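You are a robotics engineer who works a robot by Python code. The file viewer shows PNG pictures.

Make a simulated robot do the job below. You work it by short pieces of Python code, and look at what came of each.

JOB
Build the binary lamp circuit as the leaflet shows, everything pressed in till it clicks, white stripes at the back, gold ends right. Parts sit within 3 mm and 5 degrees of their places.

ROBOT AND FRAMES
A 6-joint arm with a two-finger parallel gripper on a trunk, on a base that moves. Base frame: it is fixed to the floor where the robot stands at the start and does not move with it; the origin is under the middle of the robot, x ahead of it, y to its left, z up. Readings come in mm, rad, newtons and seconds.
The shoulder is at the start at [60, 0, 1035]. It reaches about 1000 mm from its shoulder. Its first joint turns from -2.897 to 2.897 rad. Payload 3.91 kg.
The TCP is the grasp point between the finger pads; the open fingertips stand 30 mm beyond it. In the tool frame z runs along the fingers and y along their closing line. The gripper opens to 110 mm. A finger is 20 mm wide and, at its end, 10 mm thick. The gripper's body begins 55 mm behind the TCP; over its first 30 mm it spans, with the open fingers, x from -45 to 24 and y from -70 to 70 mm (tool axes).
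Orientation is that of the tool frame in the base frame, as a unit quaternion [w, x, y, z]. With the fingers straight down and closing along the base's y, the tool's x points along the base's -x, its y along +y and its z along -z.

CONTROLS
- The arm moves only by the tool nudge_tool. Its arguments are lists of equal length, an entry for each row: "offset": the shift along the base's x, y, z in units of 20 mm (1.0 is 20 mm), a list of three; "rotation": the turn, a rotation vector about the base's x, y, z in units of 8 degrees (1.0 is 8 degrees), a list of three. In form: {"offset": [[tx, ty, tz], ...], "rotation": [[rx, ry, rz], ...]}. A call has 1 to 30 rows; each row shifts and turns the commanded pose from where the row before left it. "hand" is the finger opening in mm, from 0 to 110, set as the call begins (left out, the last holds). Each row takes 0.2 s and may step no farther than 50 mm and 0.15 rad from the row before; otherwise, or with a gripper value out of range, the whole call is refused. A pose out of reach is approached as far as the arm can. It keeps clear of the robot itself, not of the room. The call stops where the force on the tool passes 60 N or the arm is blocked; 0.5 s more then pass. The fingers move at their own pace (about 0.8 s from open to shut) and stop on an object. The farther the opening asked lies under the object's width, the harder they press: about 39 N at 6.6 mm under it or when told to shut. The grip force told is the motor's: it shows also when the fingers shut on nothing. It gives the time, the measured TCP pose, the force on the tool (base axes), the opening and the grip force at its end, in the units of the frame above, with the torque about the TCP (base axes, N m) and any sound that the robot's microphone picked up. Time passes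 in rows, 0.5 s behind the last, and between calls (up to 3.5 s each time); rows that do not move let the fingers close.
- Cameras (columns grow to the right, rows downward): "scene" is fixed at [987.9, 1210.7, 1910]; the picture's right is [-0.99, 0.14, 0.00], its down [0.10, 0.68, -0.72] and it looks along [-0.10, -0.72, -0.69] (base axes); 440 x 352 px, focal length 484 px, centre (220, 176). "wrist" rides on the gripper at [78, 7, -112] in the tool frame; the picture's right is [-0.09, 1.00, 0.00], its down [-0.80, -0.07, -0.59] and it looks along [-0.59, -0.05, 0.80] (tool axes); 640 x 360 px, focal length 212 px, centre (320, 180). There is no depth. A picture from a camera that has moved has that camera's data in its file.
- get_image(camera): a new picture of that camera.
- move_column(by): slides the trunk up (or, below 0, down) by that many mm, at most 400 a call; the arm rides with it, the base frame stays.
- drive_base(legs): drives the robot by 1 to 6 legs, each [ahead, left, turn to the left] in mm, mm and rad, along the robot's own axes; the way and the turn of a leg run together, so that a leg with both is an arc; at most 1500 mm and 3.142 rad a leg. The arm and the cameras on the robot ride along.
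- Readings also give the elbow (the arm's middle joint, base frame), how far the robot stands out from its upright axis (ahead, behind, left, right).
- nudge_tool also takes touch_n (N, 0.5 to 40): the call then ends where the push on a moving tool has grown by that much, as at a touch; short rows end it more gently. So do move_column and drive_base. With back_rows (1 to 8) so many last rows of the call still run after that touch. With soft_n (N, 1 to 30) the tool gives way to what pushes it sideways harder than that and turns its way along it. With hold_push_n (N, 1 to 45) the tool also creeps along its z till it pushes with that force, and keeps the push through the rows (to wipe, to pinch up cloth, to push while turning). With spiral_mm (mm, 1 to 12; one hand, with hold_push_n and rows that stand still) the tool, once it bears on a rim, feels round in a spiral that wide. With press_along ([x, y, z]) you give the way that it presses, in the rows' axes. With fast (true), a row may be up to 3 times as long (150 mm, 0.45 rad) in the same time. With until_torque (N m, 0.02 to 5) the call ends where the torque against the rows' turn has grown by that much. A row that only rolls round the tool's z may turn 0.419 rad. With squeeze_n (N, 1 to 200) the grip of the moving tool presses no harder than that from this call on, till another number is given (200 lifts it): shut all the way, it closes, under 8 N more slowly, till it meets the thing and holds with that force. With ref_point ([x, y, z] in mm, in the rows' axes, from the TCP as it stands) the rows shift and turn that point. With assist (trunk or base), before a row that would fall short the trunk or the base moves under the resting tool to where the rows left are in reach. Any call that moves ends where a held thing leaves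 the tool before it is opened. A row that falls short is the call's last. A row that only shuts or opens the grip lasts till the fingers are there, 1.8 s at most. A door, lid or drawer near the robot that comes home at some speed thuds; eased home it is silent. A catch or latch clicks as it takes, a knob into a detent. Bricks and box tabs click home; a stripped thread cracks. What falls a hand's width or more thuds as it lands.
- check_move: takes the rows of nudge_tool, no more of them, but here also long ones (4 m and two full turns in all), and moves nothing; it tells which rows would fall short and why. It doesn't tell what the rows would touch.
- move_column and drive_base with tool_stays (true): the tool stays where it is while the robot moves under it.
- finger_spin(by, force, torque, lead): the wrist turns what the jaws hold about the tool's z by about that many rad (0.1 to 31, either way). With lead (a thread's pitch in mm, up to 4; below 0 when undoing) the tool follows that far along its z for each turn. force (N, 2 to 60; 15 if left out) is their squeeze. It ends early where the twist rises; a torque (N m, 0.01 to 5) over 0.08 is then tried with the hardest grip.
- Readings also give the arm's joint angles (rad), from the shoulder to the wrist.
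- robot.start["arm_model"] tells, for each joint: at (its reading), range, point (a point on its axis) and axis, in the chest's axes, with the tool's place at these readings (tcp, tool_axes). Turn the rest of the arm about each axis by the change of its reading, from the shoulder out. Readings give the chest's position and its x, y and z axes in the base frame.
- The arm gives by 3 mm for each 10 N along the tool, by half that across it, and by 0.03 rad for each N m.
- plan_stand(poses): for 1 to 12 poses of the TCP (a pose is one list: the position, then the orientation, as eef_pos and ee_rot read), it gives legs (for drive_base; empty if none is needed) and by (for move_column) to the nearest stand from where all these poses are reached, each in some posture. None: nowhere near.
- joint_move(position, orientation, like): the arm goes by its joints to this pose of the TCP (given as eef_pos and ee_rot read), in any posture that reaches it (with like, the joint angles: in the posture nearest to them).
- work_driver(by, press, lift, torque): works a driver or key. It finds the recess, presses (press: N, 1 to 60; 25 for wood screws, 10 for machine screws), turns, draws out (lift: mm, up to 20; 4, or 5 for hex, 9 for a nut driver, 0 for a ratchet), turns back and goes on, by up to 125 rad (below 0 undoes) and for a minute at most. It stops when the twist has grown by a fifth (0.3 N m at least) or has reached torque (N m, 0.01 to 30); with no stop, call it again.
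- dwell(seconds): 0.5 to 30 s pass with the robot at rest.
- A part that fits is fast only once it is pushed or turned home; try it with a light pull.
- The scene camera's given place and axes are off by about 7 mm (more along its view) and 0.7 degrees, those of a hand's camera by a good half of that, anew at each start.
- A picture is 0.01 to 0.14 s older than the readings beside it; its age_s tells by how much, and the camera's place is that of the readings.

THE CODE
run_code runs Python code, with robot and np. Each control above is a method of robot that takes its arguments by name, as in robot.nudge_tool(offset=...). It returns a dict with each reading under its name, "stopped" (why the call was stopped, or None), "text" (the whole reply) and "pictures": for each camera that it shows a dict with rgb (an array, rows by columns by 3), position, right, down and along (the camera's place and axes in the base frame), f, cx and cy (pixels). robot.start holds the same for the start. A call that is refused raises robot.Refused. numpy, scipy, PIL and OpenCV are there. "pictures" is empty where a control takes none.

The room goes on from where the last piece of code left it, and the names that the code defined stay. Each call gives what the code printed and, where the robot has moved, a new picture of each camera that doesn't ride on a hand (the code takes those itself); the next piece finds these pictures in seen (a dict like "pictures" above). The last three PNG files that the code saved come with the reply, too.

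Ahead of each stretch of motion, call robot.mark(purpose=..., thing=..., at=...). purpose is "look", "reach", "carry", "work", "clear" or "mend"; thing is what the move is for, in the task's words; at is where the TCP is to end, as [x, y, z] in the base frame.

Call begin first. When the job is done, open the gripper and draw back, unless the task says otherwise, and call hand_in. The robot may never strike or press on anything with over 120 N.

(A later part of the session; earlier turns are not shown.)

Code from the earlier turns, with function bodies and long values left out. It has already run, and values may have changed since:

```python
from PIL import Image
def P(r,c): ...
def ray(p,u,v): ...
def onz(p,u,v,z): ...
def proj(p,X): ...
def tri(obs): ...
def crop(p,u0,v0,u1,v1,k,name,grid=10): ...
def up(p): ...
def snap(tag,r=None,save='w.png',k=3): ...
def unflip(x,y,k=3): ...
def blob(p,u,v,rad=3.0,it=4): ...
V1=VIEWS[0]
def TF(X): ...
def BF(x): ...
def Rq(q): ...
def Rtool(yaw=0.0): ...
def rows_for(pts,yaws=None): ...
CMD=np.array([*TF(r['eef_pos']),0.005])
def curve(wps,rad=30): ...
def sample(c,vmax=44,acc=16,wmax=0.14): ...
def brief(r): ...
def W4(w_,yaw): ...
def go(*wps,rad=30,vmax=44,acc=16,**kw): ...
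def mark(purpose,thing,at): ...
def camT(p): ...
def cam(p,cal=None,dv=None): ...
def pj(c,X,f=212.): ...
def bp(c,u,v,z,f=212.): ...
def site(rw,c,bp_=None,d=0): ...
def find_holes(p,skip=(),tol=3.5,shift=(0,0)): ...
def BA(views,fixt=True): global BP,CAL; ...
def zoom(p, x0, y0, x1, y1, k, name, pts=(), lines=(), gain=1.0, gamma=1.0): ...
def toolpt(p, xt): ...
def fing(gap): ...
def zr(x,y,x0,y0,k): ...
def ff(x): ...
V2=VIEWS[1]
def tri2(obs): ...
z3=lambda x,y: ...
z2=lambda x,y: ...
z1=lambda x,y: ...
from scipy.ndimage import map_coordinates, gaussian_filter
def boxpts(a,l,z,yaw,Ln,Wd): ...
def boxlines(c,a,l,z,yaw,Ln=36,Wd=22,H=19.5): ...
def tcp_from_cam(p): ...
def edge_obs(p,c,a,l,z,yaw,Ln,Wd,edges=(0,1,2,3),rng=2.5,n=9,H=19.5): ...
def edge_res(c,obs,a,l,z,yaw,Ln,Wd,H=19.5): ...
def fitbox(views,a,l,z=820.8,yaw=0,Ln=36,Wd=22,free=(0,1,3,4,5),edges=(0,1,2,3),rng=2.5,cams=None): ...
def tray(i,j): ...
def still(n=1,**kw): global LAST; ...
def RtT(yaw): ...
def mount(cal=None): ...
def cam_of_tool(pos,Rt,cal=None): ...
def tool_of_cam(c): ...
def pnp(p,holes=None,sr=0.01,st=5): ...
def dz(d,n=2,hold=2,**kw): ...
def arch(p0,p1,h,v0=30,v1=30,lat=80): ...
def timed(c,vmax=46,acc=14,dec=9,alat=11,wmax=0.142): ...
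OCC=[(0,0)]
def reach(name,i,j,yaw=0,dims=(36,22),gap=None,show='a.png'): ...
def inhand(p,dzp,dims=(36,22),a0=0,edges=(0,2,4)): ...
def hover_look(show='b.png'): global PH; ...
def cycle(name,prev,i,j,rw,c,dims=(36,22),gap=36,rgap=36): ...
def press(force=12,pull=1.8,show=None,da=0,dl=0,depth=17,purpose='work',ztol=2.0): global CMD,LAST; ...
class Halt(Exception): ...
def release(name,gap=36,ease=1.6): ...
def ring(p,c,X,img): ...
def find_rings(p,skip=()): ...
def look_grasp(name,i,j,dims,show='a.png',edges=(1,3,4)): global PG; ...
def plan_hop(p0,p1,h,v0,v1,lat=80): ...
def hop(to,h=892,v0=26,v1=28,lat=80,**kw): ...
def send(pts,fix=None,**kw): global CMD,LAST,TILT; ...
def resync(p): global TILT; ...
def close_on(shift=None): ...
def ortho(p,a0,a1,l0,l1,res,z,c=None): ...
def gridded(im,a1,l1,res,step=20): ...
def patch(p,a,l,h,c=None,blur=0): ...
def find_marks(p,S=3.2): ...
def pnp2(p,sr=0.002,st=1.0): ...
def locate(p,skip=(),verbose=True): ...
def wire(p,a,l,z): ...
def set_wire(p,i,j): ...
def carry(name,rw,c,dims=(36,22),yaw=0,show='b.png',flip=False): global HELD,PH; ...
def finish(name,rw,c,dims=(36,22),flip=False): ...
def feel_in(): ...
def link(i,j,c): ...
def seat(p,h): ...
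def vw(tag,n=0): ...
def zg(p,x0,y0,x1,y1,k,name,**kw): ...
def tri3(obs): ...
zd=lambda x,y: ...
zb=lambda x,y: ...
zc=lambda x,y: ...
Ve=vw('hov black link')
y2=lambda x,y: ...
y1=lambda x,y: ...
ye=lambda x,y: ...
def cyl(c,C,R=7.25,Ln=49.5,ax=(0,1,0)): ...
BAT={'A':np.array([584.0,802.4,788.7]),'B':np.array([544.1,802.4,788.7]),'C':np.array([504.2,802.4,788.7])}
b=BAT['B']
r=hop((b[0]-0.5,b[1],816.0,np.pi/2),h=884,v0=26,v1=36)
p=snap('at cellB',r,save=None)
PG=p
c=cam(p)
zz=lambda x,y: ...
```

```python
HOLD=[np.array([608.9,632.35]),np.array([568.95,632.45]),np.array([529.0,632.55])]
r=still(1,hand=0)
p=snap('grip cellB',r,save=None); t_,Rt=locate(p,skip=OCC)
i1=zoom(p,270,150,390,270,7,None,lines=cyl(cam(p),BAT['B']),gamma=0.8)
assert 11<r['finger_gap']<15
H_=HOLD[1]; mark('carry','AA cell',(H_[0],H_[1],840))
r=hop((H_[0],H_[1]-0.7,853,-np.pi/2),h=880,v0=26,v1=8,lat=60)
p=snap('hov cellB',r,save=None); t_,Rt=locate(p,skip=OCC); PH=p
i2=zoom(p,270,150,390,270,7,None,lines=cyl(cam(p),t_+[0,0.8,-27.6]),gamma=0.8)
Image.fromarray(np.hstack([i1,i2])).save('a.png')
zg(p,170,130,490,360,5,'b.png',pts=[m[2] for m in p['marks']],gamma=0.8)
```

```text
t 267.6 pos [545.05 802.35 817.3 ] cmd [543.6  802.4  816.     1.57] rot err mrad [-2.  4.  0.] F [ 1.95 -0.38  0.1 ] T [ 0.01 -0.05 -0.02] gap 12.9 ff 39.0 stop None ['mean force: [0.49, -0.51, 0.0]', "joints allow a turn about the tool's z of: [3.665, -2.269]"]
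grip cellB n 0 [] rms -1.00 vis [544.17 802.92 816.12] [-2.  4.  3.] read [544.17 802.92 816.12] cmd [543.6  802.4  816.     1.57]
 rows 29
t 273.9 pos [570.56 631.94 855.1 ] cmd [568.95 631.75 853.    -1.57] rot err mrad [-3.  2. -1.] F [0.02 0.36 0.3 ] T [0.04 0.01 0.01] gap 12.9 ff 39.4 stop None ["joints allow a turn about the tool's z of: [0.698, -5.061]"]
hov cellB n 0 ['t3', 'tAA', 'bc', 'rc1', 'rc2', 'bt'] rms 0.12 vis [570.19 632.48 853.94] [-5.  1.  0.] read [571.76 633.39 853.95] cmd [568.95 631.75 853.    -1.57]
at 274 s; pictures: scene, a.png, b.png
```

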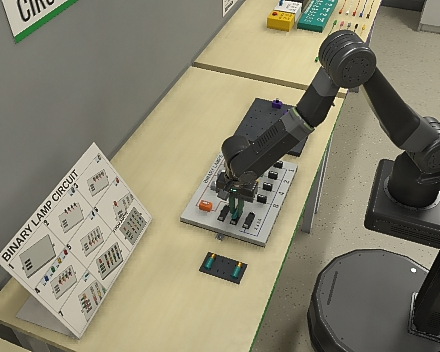

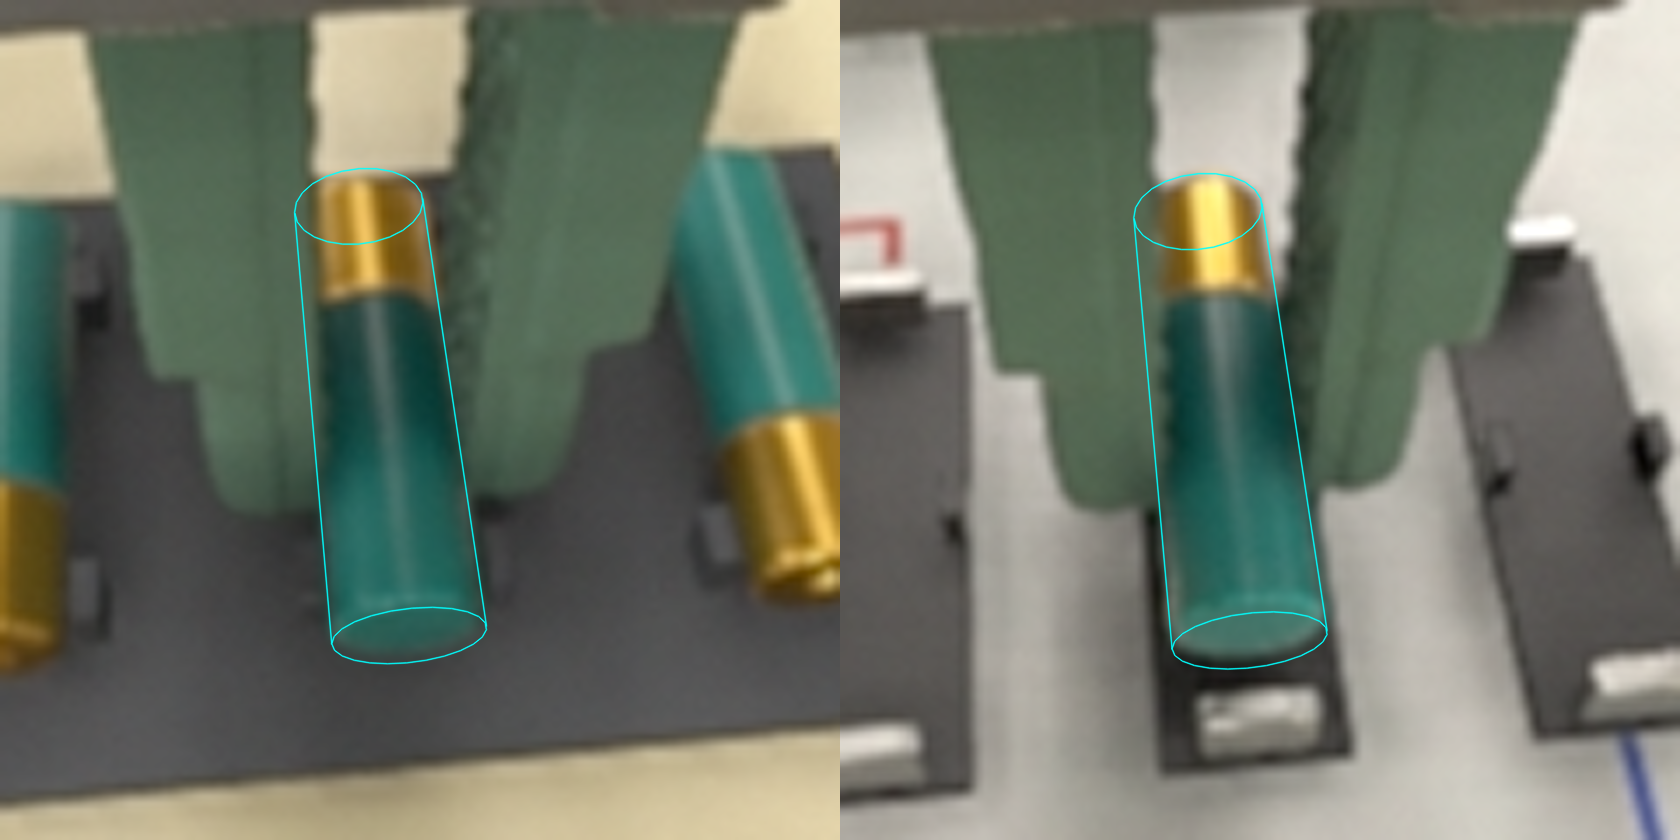

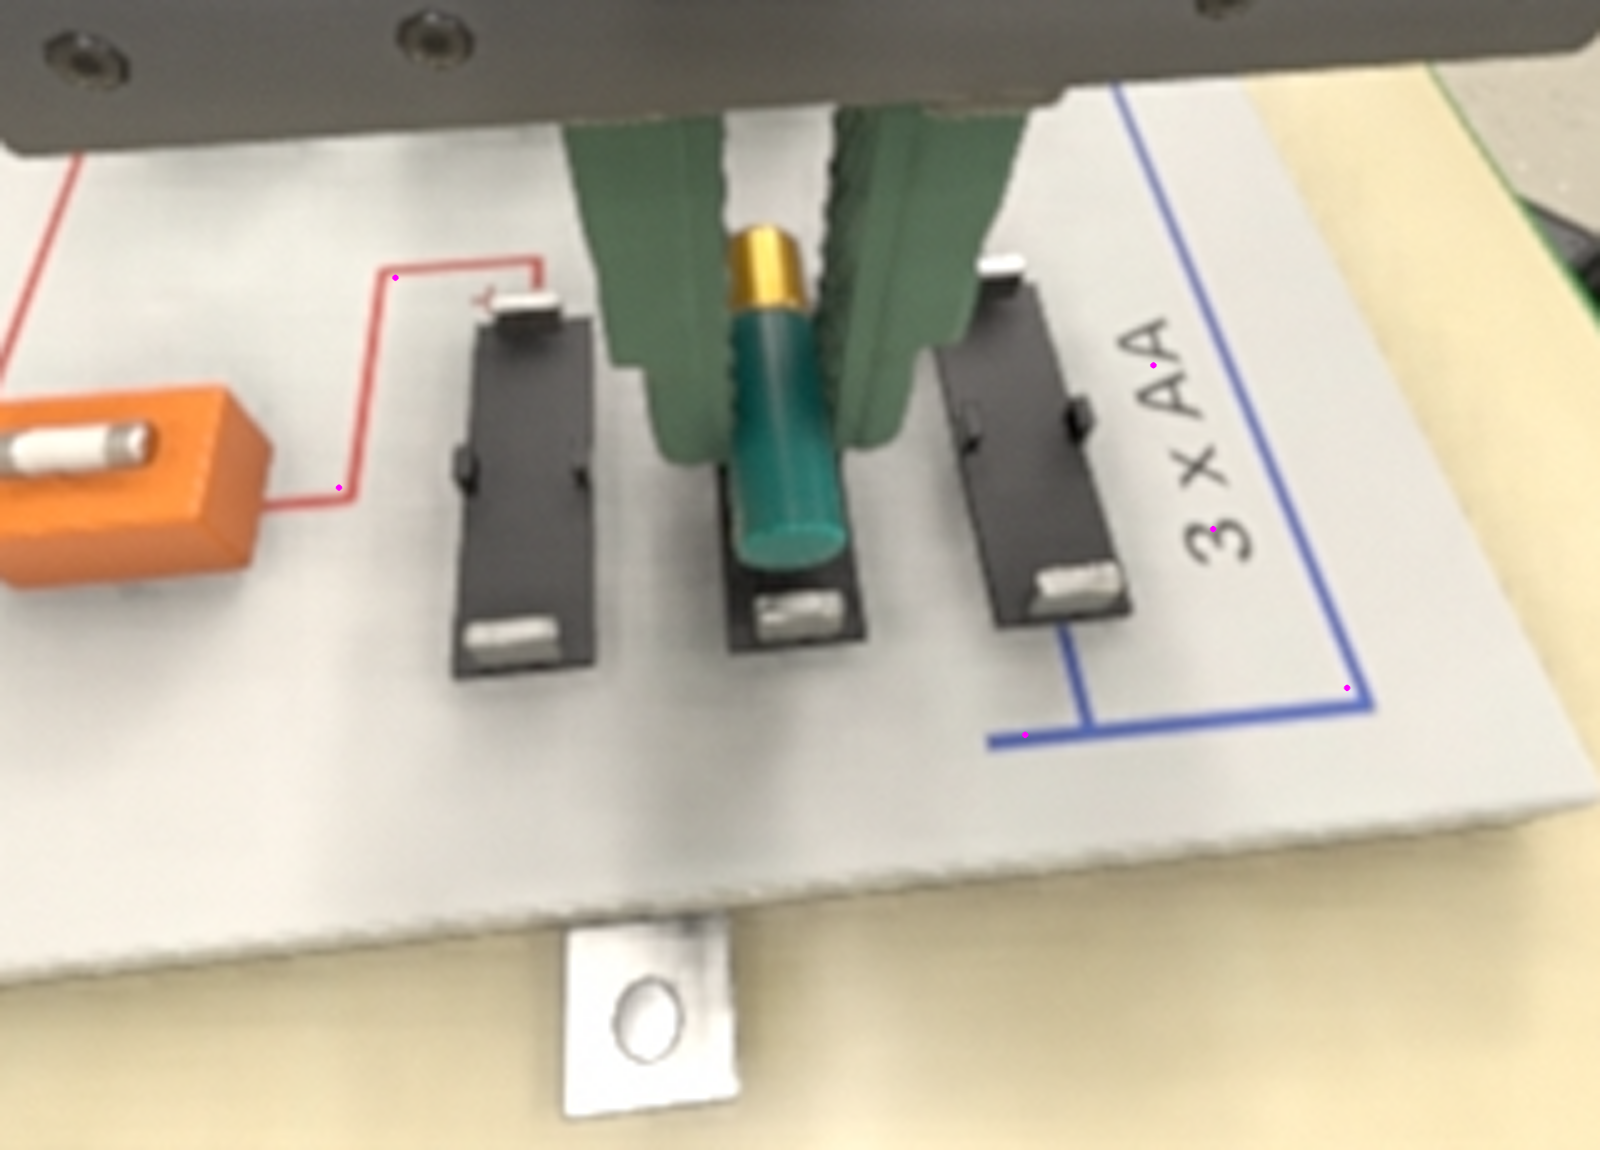

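```python
c=cam(PH); z5=lambda x,y:zr(x,y,170,130,5)
print([bp(c,*z5(*q),812.3) for q in[(512,630),(799,601),(1079,575),(527,300)]],[bp(c,*z5(*q),799.8) for q in[(729,655),(867,642)]])
t_=PH['tcp']; err=np.array([H_[0],H_[1]+0.4])-t_[:2]; print(err)
tg=CMD[:2]+[0.6,0.7]*err; y=CMD[3]; z0=CMD[2]
mark('carry','AA cell',(H_[0],H_[1],839.5))
r=send([CMD.copy(),[*tg,z0-2.5,y]]+[[*tg,z,y] for z in np.arange(z0-5,828,-2.5)],touch_n=7)
p=snap('in cellB',r,save=None); t_,Rt=locate(p,skip=OCC); CMD[2]=t_[2]+0.3
zg(p,250,140,410,280,8,'a.png',lines=cyl(cam(p),[H_[0],H_[1],809.55]),gamma=0.8)
```

```text
[array([608.81, 659.48, 812.3 ]), array([568.91, 659.17, 812.3 ]), array([528.71, 659.19, 812.3 ]), array([608.36, 604.82, 812.3 ])] [array([579.15, 662.17, 799.8 ]), array([558.56, 662.2 , 799.8 ])]
[-1.24  0.37]
t 275.8 pos [569.96 632.98 843.4 ] cmd [568.2  632.01 830.5   -1.57] rot err mrad [-1.  3. -1.] F [-0.75  2.11  0.3 ] T [0.08 0.04 0.05] gap 12.9 ff 39.6 stop stopped in row 7: the force on the tool changed by as much as was asked; the commanded pose now lies on the row's line, as far along as the tool got ["joints allow a turn about the tool's z of: [0.698, -5.061]", "stopped in row 7: the force on the tool changed by as much as was asked; the commanded pose now lies on the row's line, as far along as the tool got"]
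in cellB n 0 ['t3', 'tAA', 'bc', 'rc1', 'rc2', 'bt'] rms 0.10 vis [569.13 633.4  842.86] [-2.  1.  1.] read [570.33 633.73 843.18] cmd [568.2  632.01 830.5   -1.57]
at 276 s; pictures: scene, a.png
```

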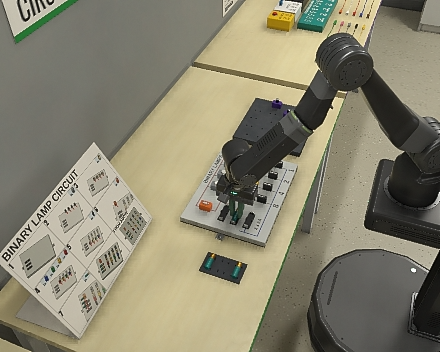

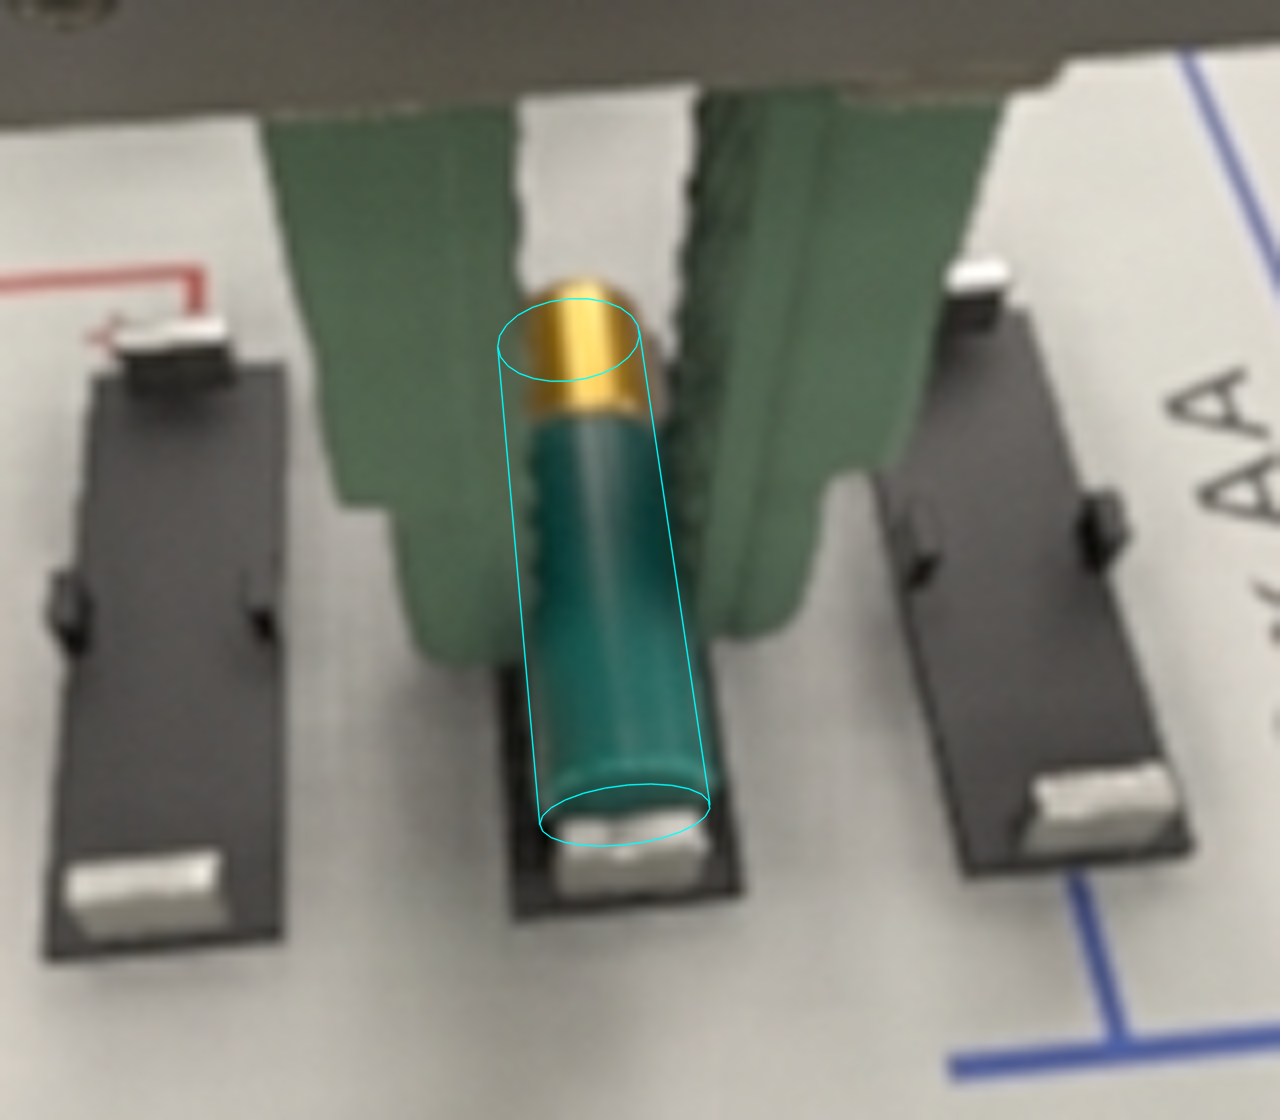

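```python
z0=CMD[2]; tg=CMD[:2]+[0.4,1.3]
r=send([CMD.copy(),[*tg,z0-1.5,y]]+[[*tg,z,y] for z in np.arange(z0-3.5,827,-2.0)],touch_n=10)
p=snap('in2 cellB',r,save=None); t_,Rt=locate(p,skip=OCC); CMD[2]=t_[2]+0.3
zg(p,250,140,410,280,8,'a.png',lines=cyl(cam(p),[H_[0],H_[1],809.55]),gamma=0.8)
```

```text
t 277.0 pos [570.04 633.03 843.4 ] cmd [568.6  633.31 827.66  -1.57] rot err mrad [-3.  6.  0.] F [-3.31  1.56  1.2 ] T [ 0.02 -0.01  0.  ] gap 12.9 ff 38.6 stop stopped in row 4: the force on the tool changed by as much as was asked; the commanded pose now lies on the row's line, as far along as the tool got ["joints allow a turn about the tool's z of: [0.698, -5.061]", "stopped in row 4: the force on the tool changed by as much as was asked; the commanded pose now lies on the row's line, as far along as the tool got"]
in2 cellB n 0 ['t3', 'tAA', 'bc', 'rc1', 'rc2', 'bt'] rms 0.10 vis [569.2  633.4  842.88] [-3.  3.  0.] read [570.18 634.53 843.17] cmd [568.6  633.31 827.66  -1.57]
at 277 s; pictures: scene, a.png
```

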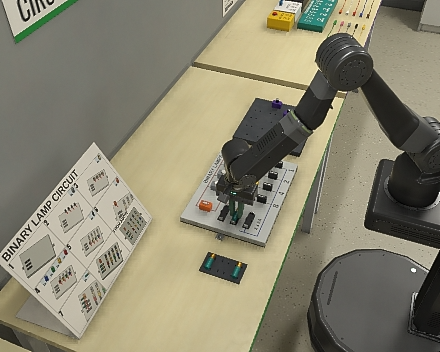

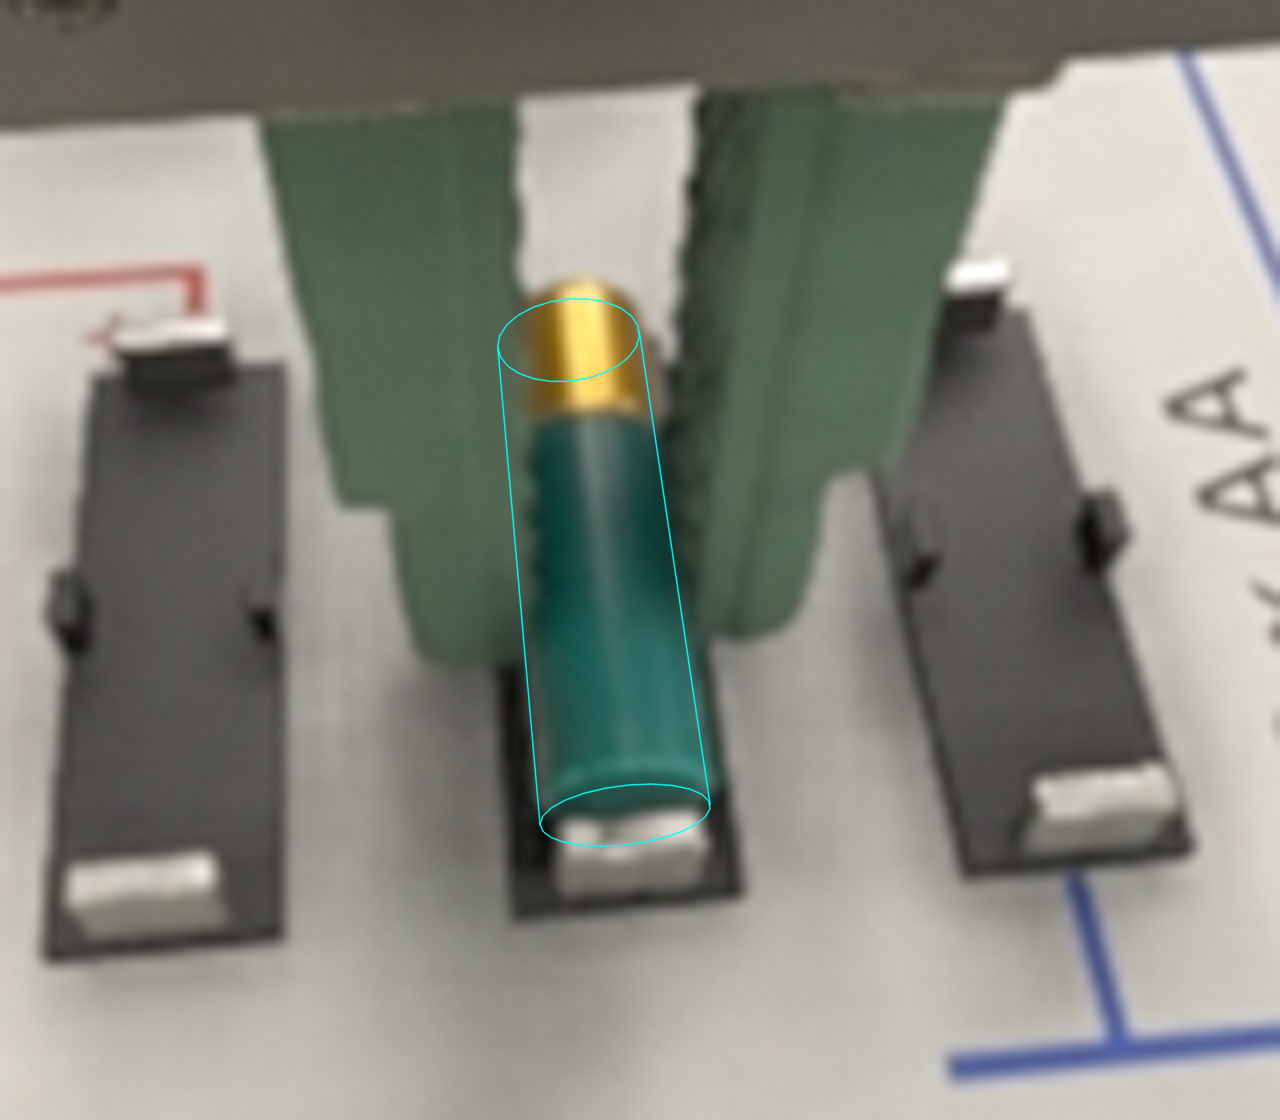

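```python
mark('work','AA cell',(H_[0],H_[1],839.5))
r=dz(-8,3,3)
p=snap('in3 cellB',r,save=None); t_,Rt=locate(p,skip=OCC)
zg(p,250,140,410,280,8,'a.png',lines=cyl(cam(p),[H_[0],H_[1],809.55]),gamma=0.8)
```

```text
t 278.2 pos [569.91 633.06 843.3 ] cmd [568.6  633.31 835.18  -1.57] rot err mrad [ 0.  0. -1.] F [-2.6   1.51 19.  ] T [-0.02  0.1  -0.04] gap 12.9 ff 39.0 stop None ['mean force: [-1.56, 1.92, 19.79]', "joints allow a turn about the tool's z of: [0.698, -5.061]"]
in3 cellB n 0 ['t3', 'tAA', 'bc', 'rc1', 'rc2', 'bt'] rms 0.08 vis [568.98 633.41 842.78] [-2. -2.  0.] read [568.85 633.87 842.54] cmd [568.6  633.31 835.18  -1.57]
at 278 s; pictures: scene, a.png
```

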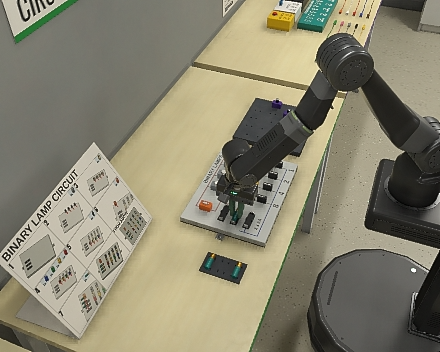

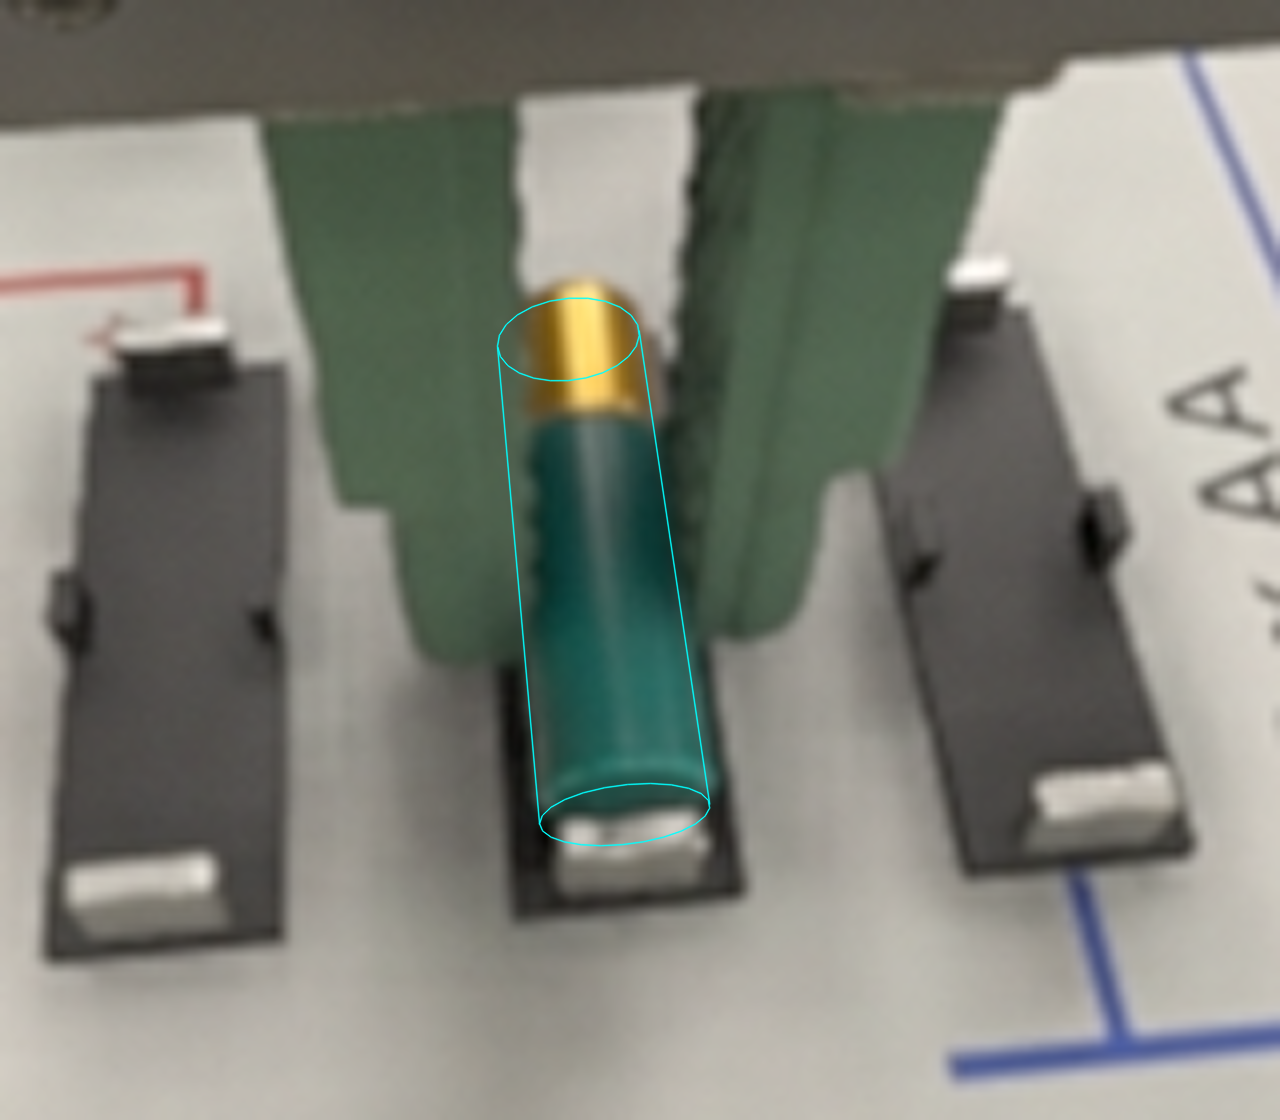

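```python
r=dz(+8.3,2,0)
r=still(1,hand=21)
p=snap('drop cellB',r,save=None); t_,Rt=locate(p,skip=OCC)
i1=zoom(p,270,150,390,270,7,None,lines=cyl(cam(p),[H_[0],H_[1],809.55]),gamma=0.8)
i2=zoom(p,270,150,390,270,7,None,gamma=0.8)
Image.fromarray(np.hstack([i1,i2])).save('a.png')
```

```text
t 278.8 pos [569.96 632.98 843.3 ] cmd [568.6  633.31 843.48  -1.57] rot err mrad [ 0.  0. -1.] F [-1.44  1.71  3.4 ] T [ 0.03 -0.03  0.  ] gap 12.9 ff 39.0 stop None ["joints allow a turn about the tool's z of: [0.698, -5.061]"]
t 279.8 pos [569.4  632.54 843.6 ] cmd [568.6  633.31 843.48  -1.57] rot err mrad [-2.  1. -1.] F [-0.25  0.43  0.3 ] T [-0.02  0.01  0.03] gap 20.7 ff 0.0 stop None ['mean force: [-0.2, 0.84, 0.67]', "joints allow a turn about the tool's z of: [0.698, -5.061]"]
drop cellB n 0 ['t3', 'tAA', 'bc', 'rc1', 'rc2', 'bt'] rms 0.12 vis [569.46 632.78 843.03] [-3.  1. -0.] read [570.17 633.82 843.64] cmd [568.6  633.31 843.48  -1.57]
at 280 s; pictures: scene, a.png
```

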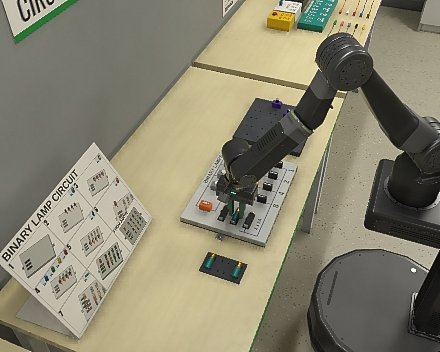

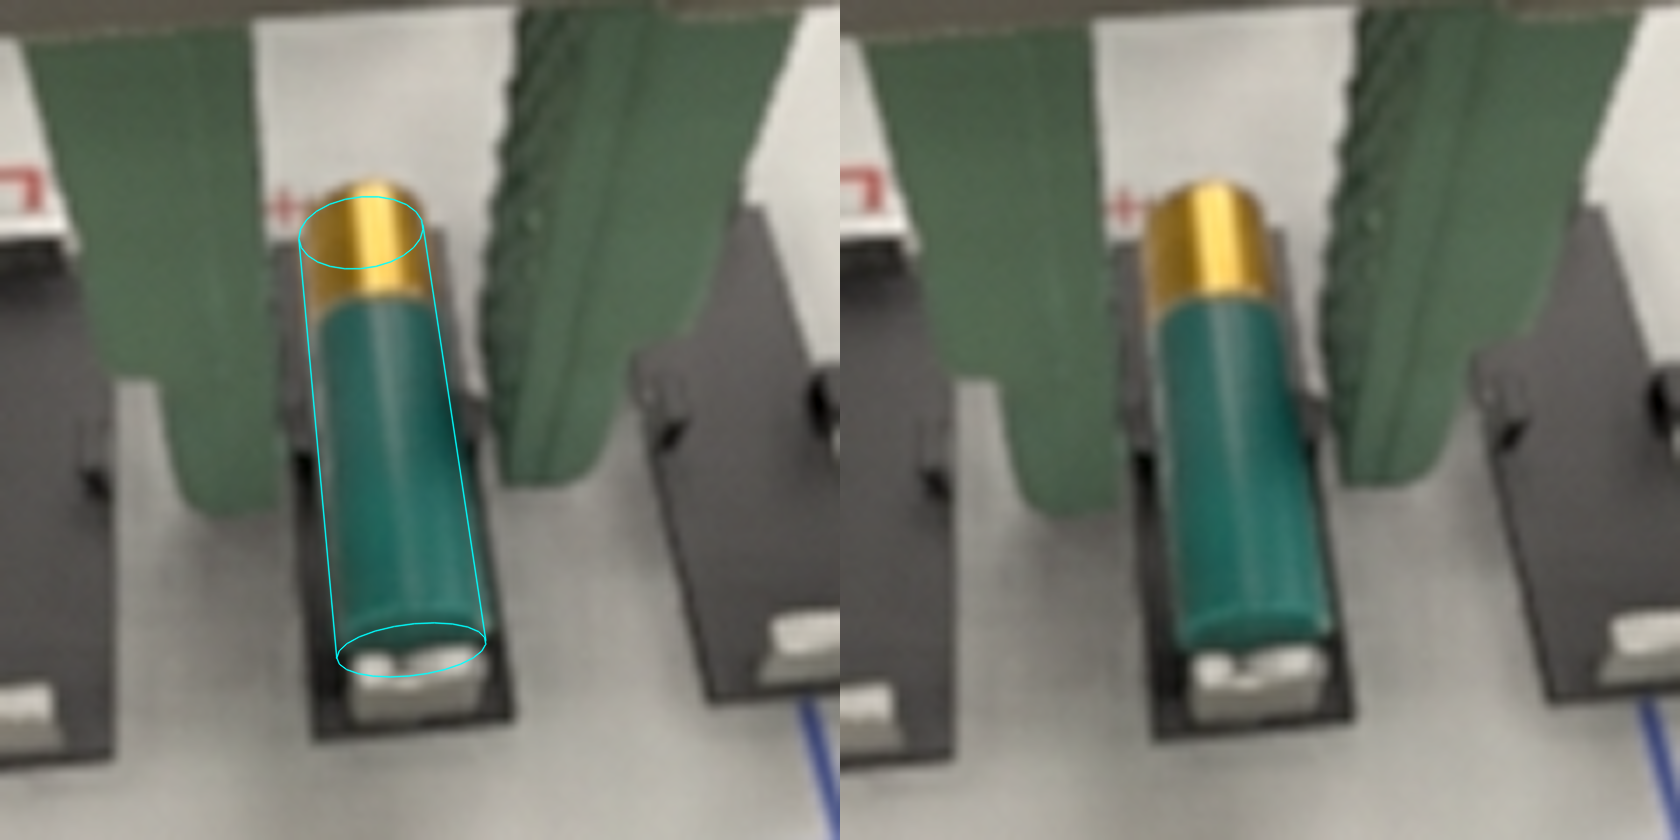

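```python
mark('work','AA cell',(H_[0],H_[1],846))
z0=CMD[2]; tg=np.array([CMD[0]-0.3,CMD[1]-0.4])
r=send([CMD.copy(),[*tg,z0+5,y],[*tg,z0+11,y],[*tg,z0+14,y]])
r=still(1,hand=4)
p=snap('over cellB',r,save=None); t_,Rt=locate(p,skip=OCC)
i1=zoom(p,270,150,390,270,7,None,lines=cyl(cam(p),[H_[0],H_[1],809.55]),gamma=0.8)
z0=CMD[2]
r=send([CMD.copy()]+[[*tg,z,y] for z in np.arange(z0-3,824,-3.0)],touch_n=30)
p=snap('pressed cellB',r,save=None); t_,Rt=locate(p,skip=OCC); CMD[2]=t_[2]+0.3
i2=zoom(p,270,150,390,270,7,None,lines=cyl(cam(p),[H_[0],H_[1],809.55]),gamma=0.8)
Image.fromarray(np.hstack([i1,i2])).save('a.png')
```

```text
t 280.7 pos [569.1  633.06 857.  ] cmd [568.3  632.91 857.48  -1.57] rot err mrad [-2.  1. -1.] F [ 0.36 -0.02  0.1 ] T [-0.01  0.03  0.01] gap 20.7 ff 0.3 stop None ["joints allow a turn about the tool's z of: [0.698, -5.061]"]
t 281.3 pos [569.24 633.03 857.4 ] cmd [568.3  632.91 857.48  -1.57] rot err mrad [-5.  3. -1.] F [-0.6   0.23  0.3 ] T [ 0.03  0.04 -0.03] gap 3.4 ff 0.0 stop None ['mean force: [0.01, 0.05, -0.1]', "joints allow a turn about the tool's z of: [0.698, -5.061]"]
over cellB n 0 ['t3', 'tAA', 'bc', 'rc1', 'rc2', 'bt'] rms 0.06 vis [569.   633.1  857.03] [-6.  2.  1.] read [569.17 633.59 857.29] cmd [568.3  632.91 857.48  -1.57]
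t 283.5 pos [572.05 634.76 849.8 ] cmd [568.3  632.91 824.48  -1.57] rot err mrad [-1. -2.  2.] F [1.32 1.91 4.1 ] T [ 0.04 -0.02  0.  ] gap 3.3 ff 0.1 stop stopped in row 9: the force on the tool changed by as much as was asked; the commanded pose now lies on the row's line, as far along as the tool got ["joints allow a turn about the tool's z of: [0.698, -5.061]", 'heard: snap', "stopped in row 9: the force on the tool changed by as much as was asked; the commanded pose now lies on the row's line, as far along as the tool got"]
pressed cellB n 0 ['t3', 'tAA', 'bc', 'rc1', 'rc2', 'bt'] rms 0.08 vis [570.96 634.08 848.99] [-2. -3.  1.] read [571.96 634.25 848.54] cmd [568.3  632.91 824.48  -1.57]
at 284 s; pictures: scene, a.png
```

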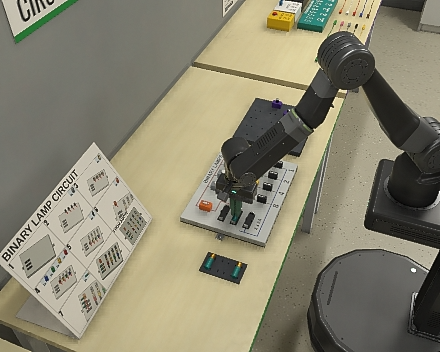

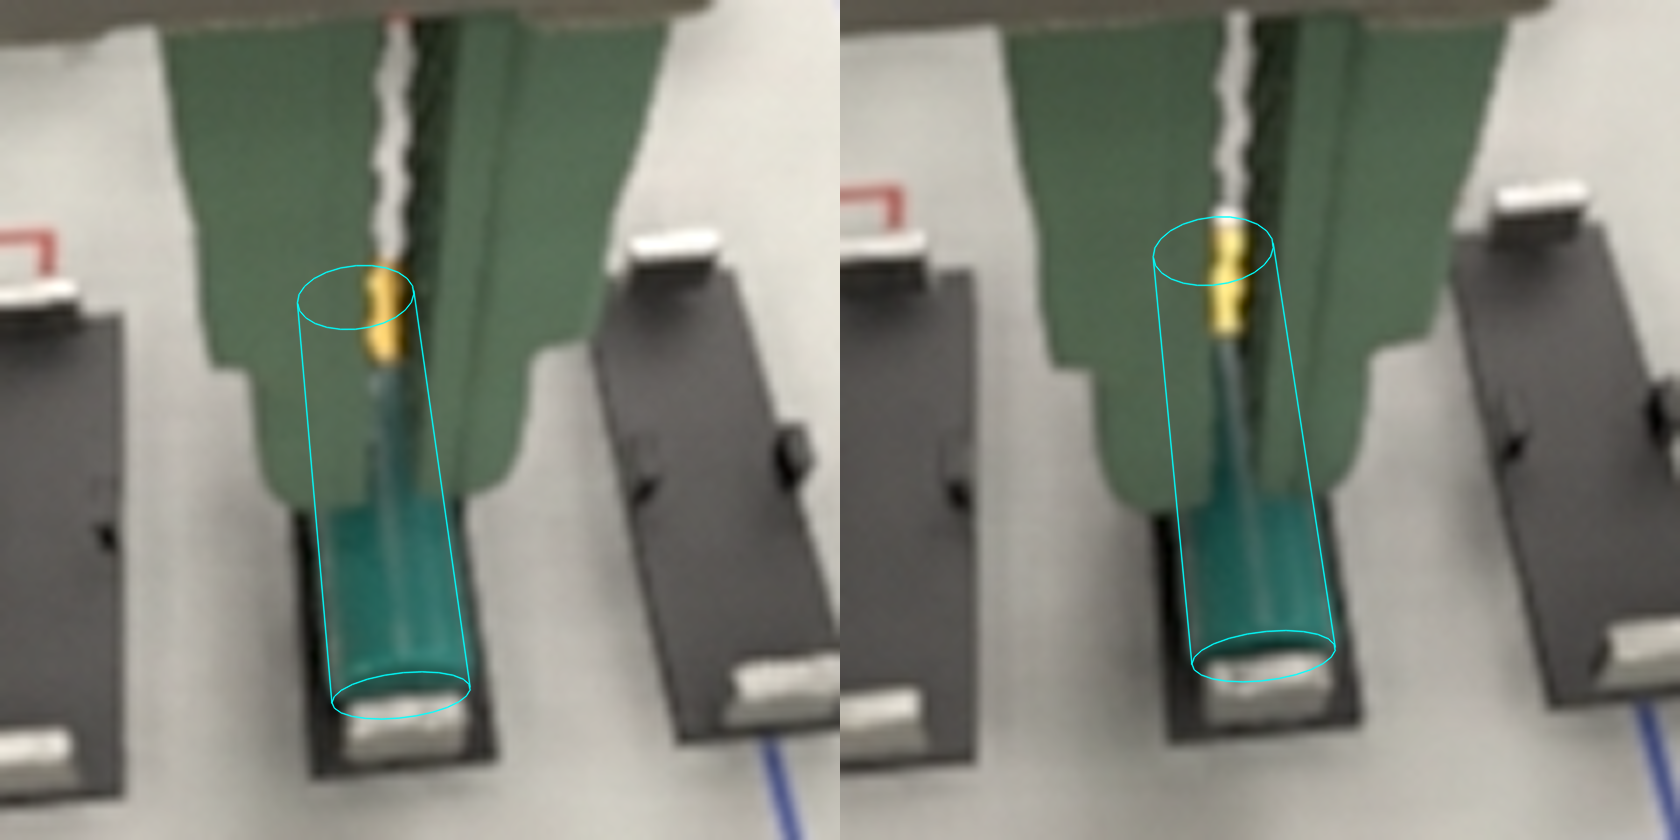

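```python
y=-np.pi/2
def reach_cell(k):
    global PG
    b=BAT[k]; mark('reach','AA cell',(b[0],b[1],817))
    r=hop((b[0]-0.3,b[1]-0.5,816.5,y),h=878,v0=12,v1=34,lat=60,hand=29)
    if 'heard' in r: raise Halt('sound')
    p=snap('at cell'+k,r,save=None); t_,Rt=locate(p,skip=OCC); PG=p
    zg(p,220,130,440,290,6,'a.png',lines=cyl(cam(p),b),gamma=0.8); return p
p=reach_cell('A')
```

```text
rows 12
t 286.4 pos [585.98 800.94 815.2 ] cmd [583.7  801.9  816.5   -1.57] rot err mrad [-1. -2.  2.] F [ 0.26  0.15 -0.7 ] T [-0.01 -0.03 -0.01] gap 29.5 ff 0.3 stop None ["joints allow a turn about the tool's z of: [0.524, -5.411]"]
at cellA n 0 [] rms -1.00 vis [585.76 801.08 815.45] [-2. -4.  3.] read [585.76 801.08 815.45] cmd [583.7  801.9  816.5   -1.57]
at 286 s; pictures: scene, a.png
```

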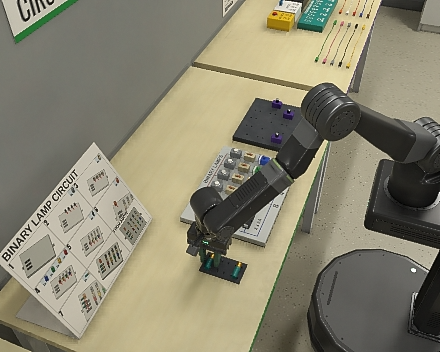

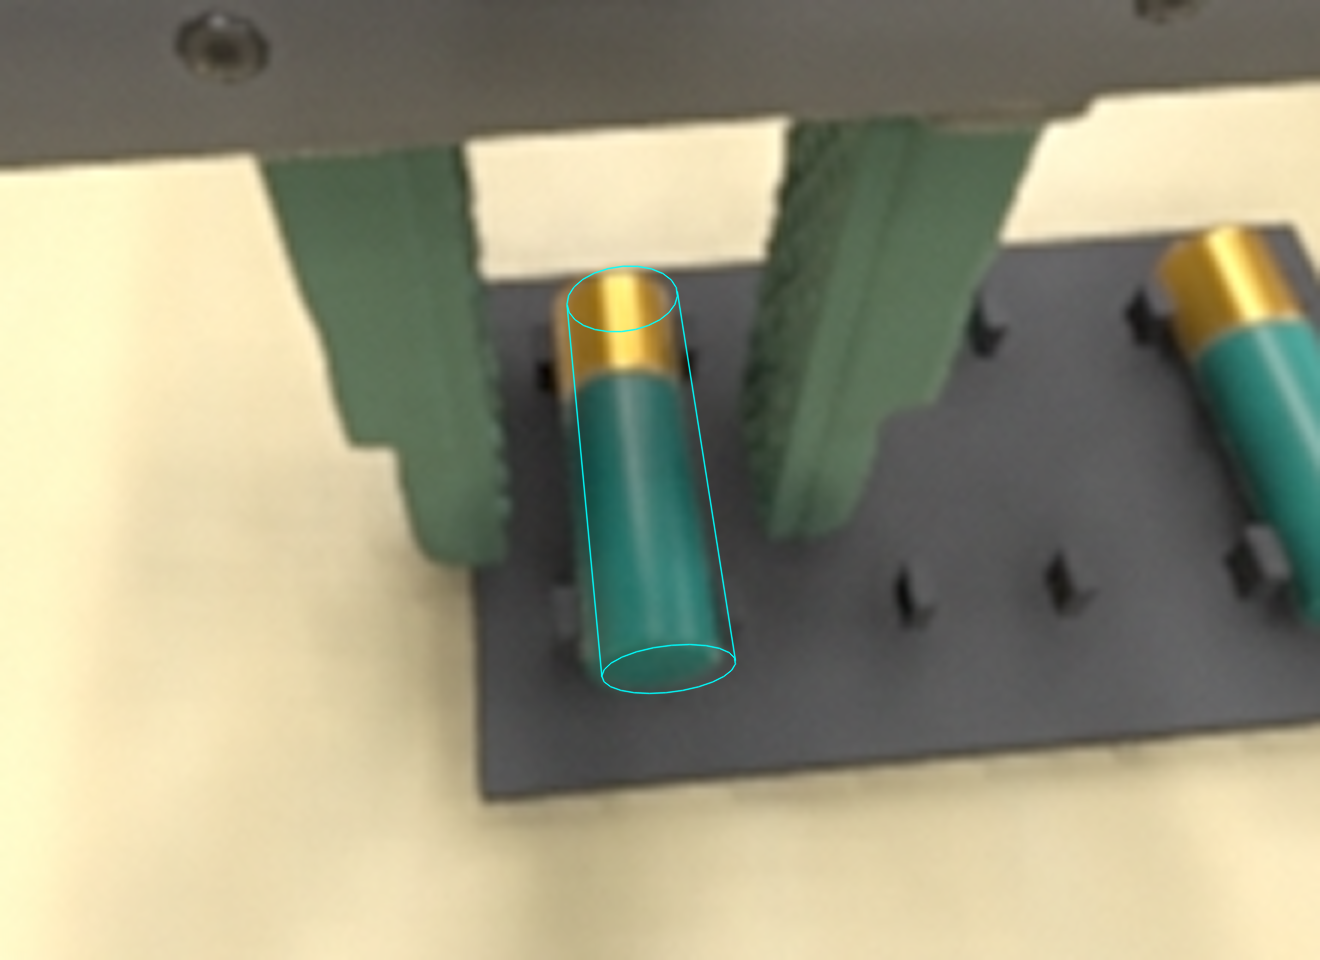

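```python
def cell_in_hand(p,dzc):
    # the cell's top line, sampled in the tool frame: x of the gold/teal border, of the far end and of the near rim
    xs=np.arange(-32,32,0.1); im=p['rgb'].astype(float); o,Rm=mount(); prof=[]
    for yy in(-1.5,-0.5,0.5,1.5,2.5):
        Q=pj((o,Rm),np.stack([xs,np.full_like(xs,yy),np.full_like(xs,-dzc-7.1)],1))-0.5
        prof.append(np.stack([map_coordinates(im[...,k],[Q[:,1],Q[:,0]],order=1) for k in range(3)],1))
    pr=np.mean(prof,0); ch=gaussian_filter(pr[:,0]-pr[:,2],4); g=np.gradient(ch)
    m=(xs>-14)&(xs<-3); b_=xs[m][np.argmin(g[m])]; m=(xs>-30)&(xs<-18); f_=xs[m][np.argmax(g[m])]
    return np.array([b_,f_])
REFC=cell_in_hand(vw('hov cellB'),-27.5); print(REFC,cell_in_hand(vw('in cellB'),-27.5))
def carry_cell(k,hi):
    global PH,H_,CELL
    r=still(1,hand=0); assert 11<r['finger_gap']<15
    p=snap('grip cell'+k,r,save=None); t_,Rt=locate(p,skip=OCC)
    dzc=788.7-(t_[2]+PG['tcp'][2])/2; d=(cell_in_hand(p,dzc)-REFC); print(' dz',dzc,'shift',d)
    H_=HOLD[hi]; mark('carry','AA cell',(H_[0],H_[1],843))
    r=hop((H_[0]-0.7,H_[1]+0.7-d[0],854,y),h=880,v0=20,v1=8,lat=60)
    p=snap('hov cell'+k,r,save=None); t_,Rt=locate(p,skip=OCC); PH=p
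    d=(cell_in_hand(p,dzc)-REFC); CELL=dict(k=k,dz=dzc,want=np.array([H_[0]+0.1,H_[1]+0.9-d.mean()])); print(' shift',d,'err',CELL['want']-t_[:2])
    zg(p,220,130,440,290,6,'b.png',lines=cyl(cam(p),t_+[0,d.mean()-0.3,dzc]),pts=[m[2] for m in p['marks']],gamma=0.8)
carry_cell('A',0)
```

```text
[ -8.9 -23. ] [ -8.9 -22.9]
t 286.9 pos [585.78 801.29 814.9 ] cmd [583.7  801.9  816.5   -1.57] rot err mrad [-3. -1.  2.] F [-0.21 -0.24  0.1 ] T [-0.01 -0.03  0.  ] gap 13.1 ff 39.0 stop None ['mean force: [-0.26, 0.17, 0.26]', "joints allow a turn about the tool's z of: [0.524, -5.411]"]
grip cellA n 0 [] rms -1.00 vis [585.6  801.4  815.05] [-4. -3.  3.] read [585.6  801.4  815.05] cmd [583.7  801.9  816.5   -1.57]
 dz -26.55416737354426 shift [0.5 0.3]
 rows 11
t 289.6 pos [607.94 632.29 851.7 ] cmd [608.2  632.55 854.    -1.57] rot err mrad [-3. -1.  2.] F [ 0.04  0.14 -1.1 ] T [-0.   -0.04 -0.02] gap 13.1 ff 39.4 stop None ["joints allow a turn about the tool's z of: [0.873, -5.061]"]
hov cellA n 0 ['t3', 'tAA', 'bc', 'p2', 'rc2', 'bt'] rms 0.10 vis [607.25 631.85 850.36] [-3. -2.  1.] read [607.57 633.03 850.78] cmd [608.2  632.55 854.    -1.57]
 shift [0.5 0.6] err [1.75 0.85]
at 290 s; pictures: scene, b.png
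```

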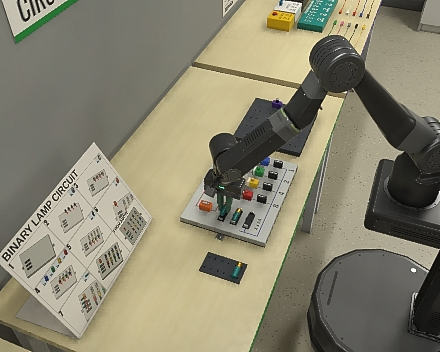

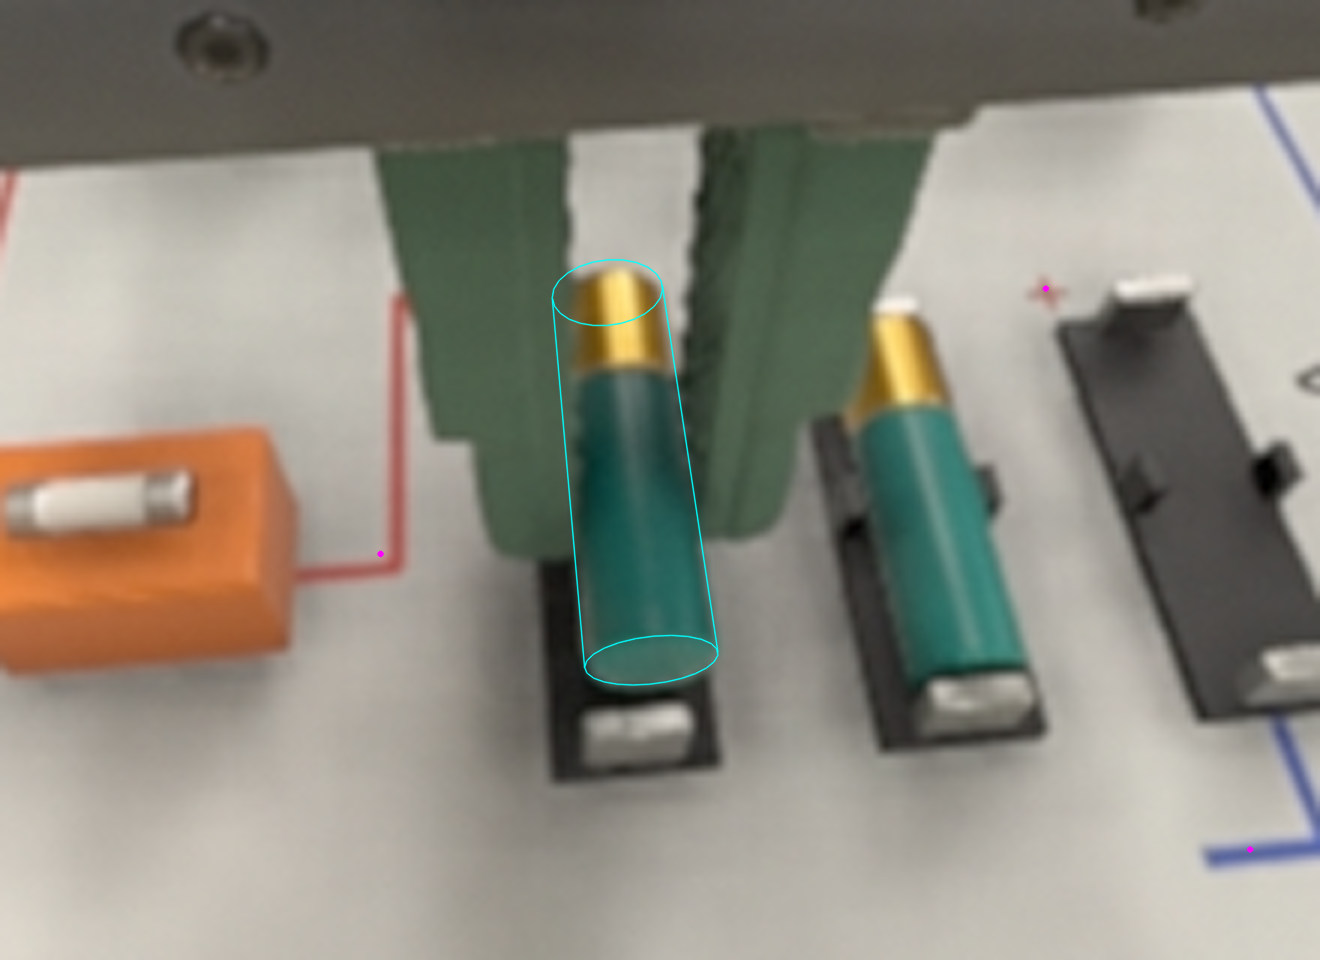

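```python
def set_cell():
    err=CELL['want']-PH['tcp'][:2]; tg=CMD[:2]+[0.65,0.8]*err; z0=CMD[2]
    r=send([CMD.copy(),[*tg,z0-1.5,y]]+[[*tg,z,y] for z in np.arange(z0-4,z0-27,-2.5)],touch_n=8)
    p=snap('in cell'+CELL['k'],r,save=None); t_,Rt=locate(p,skip=OCC); CMD[2]=t_[2]
    print(' cell centre z',t_[2]+CELL['dz'],'off',t_[:2]-CELL['want'],'in hand',cell_in_hand(p,CELL['dz'])-REFC)
    zg(p,250,140,410,280,6,'a.png',lines=cyl(cam(p),[H_[0],H_[1],809.55]),gamma=0.8); return t_
t_=set_cell()
```

```text
t 291.4 pos [610.05 632.23 843.6 ] cmd [609.34 633.23 827.5   -1.57] rot err mrad [-3. -1.  0.] F [ 0.44 -2.17 -0.4 ] T [-0.02 -0.01 -0.02] gap 13.1 ff 39.1 stop stopped in row 7: the force on the tool changed by as much as was asked; the commanded pose now lies on the row's line, as far along as the tool got ["joints allow a turn about the tool's z of: [0.873, -5.061]", "stopped in row 7: the force on the tool changed by as much as was asked; the commanded pose now lies on the row's line, as far along as the tool got"]
in cellA n 0 ['t3', 'tAA', 'bc', 'p2', 'rc2', 'bt'] rms 0.09 vis [609.46 631.83 842.75] [-4. -2.  1.] read [608.82 632.3  841.92] cmd [609.34 633.23 827.5   -1.57]
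 cell centre z 816.1956510730549 off [ 0.46 -0.87] in hand [0.5 0.4]
at 291 s; pictures: scene, a.png
```

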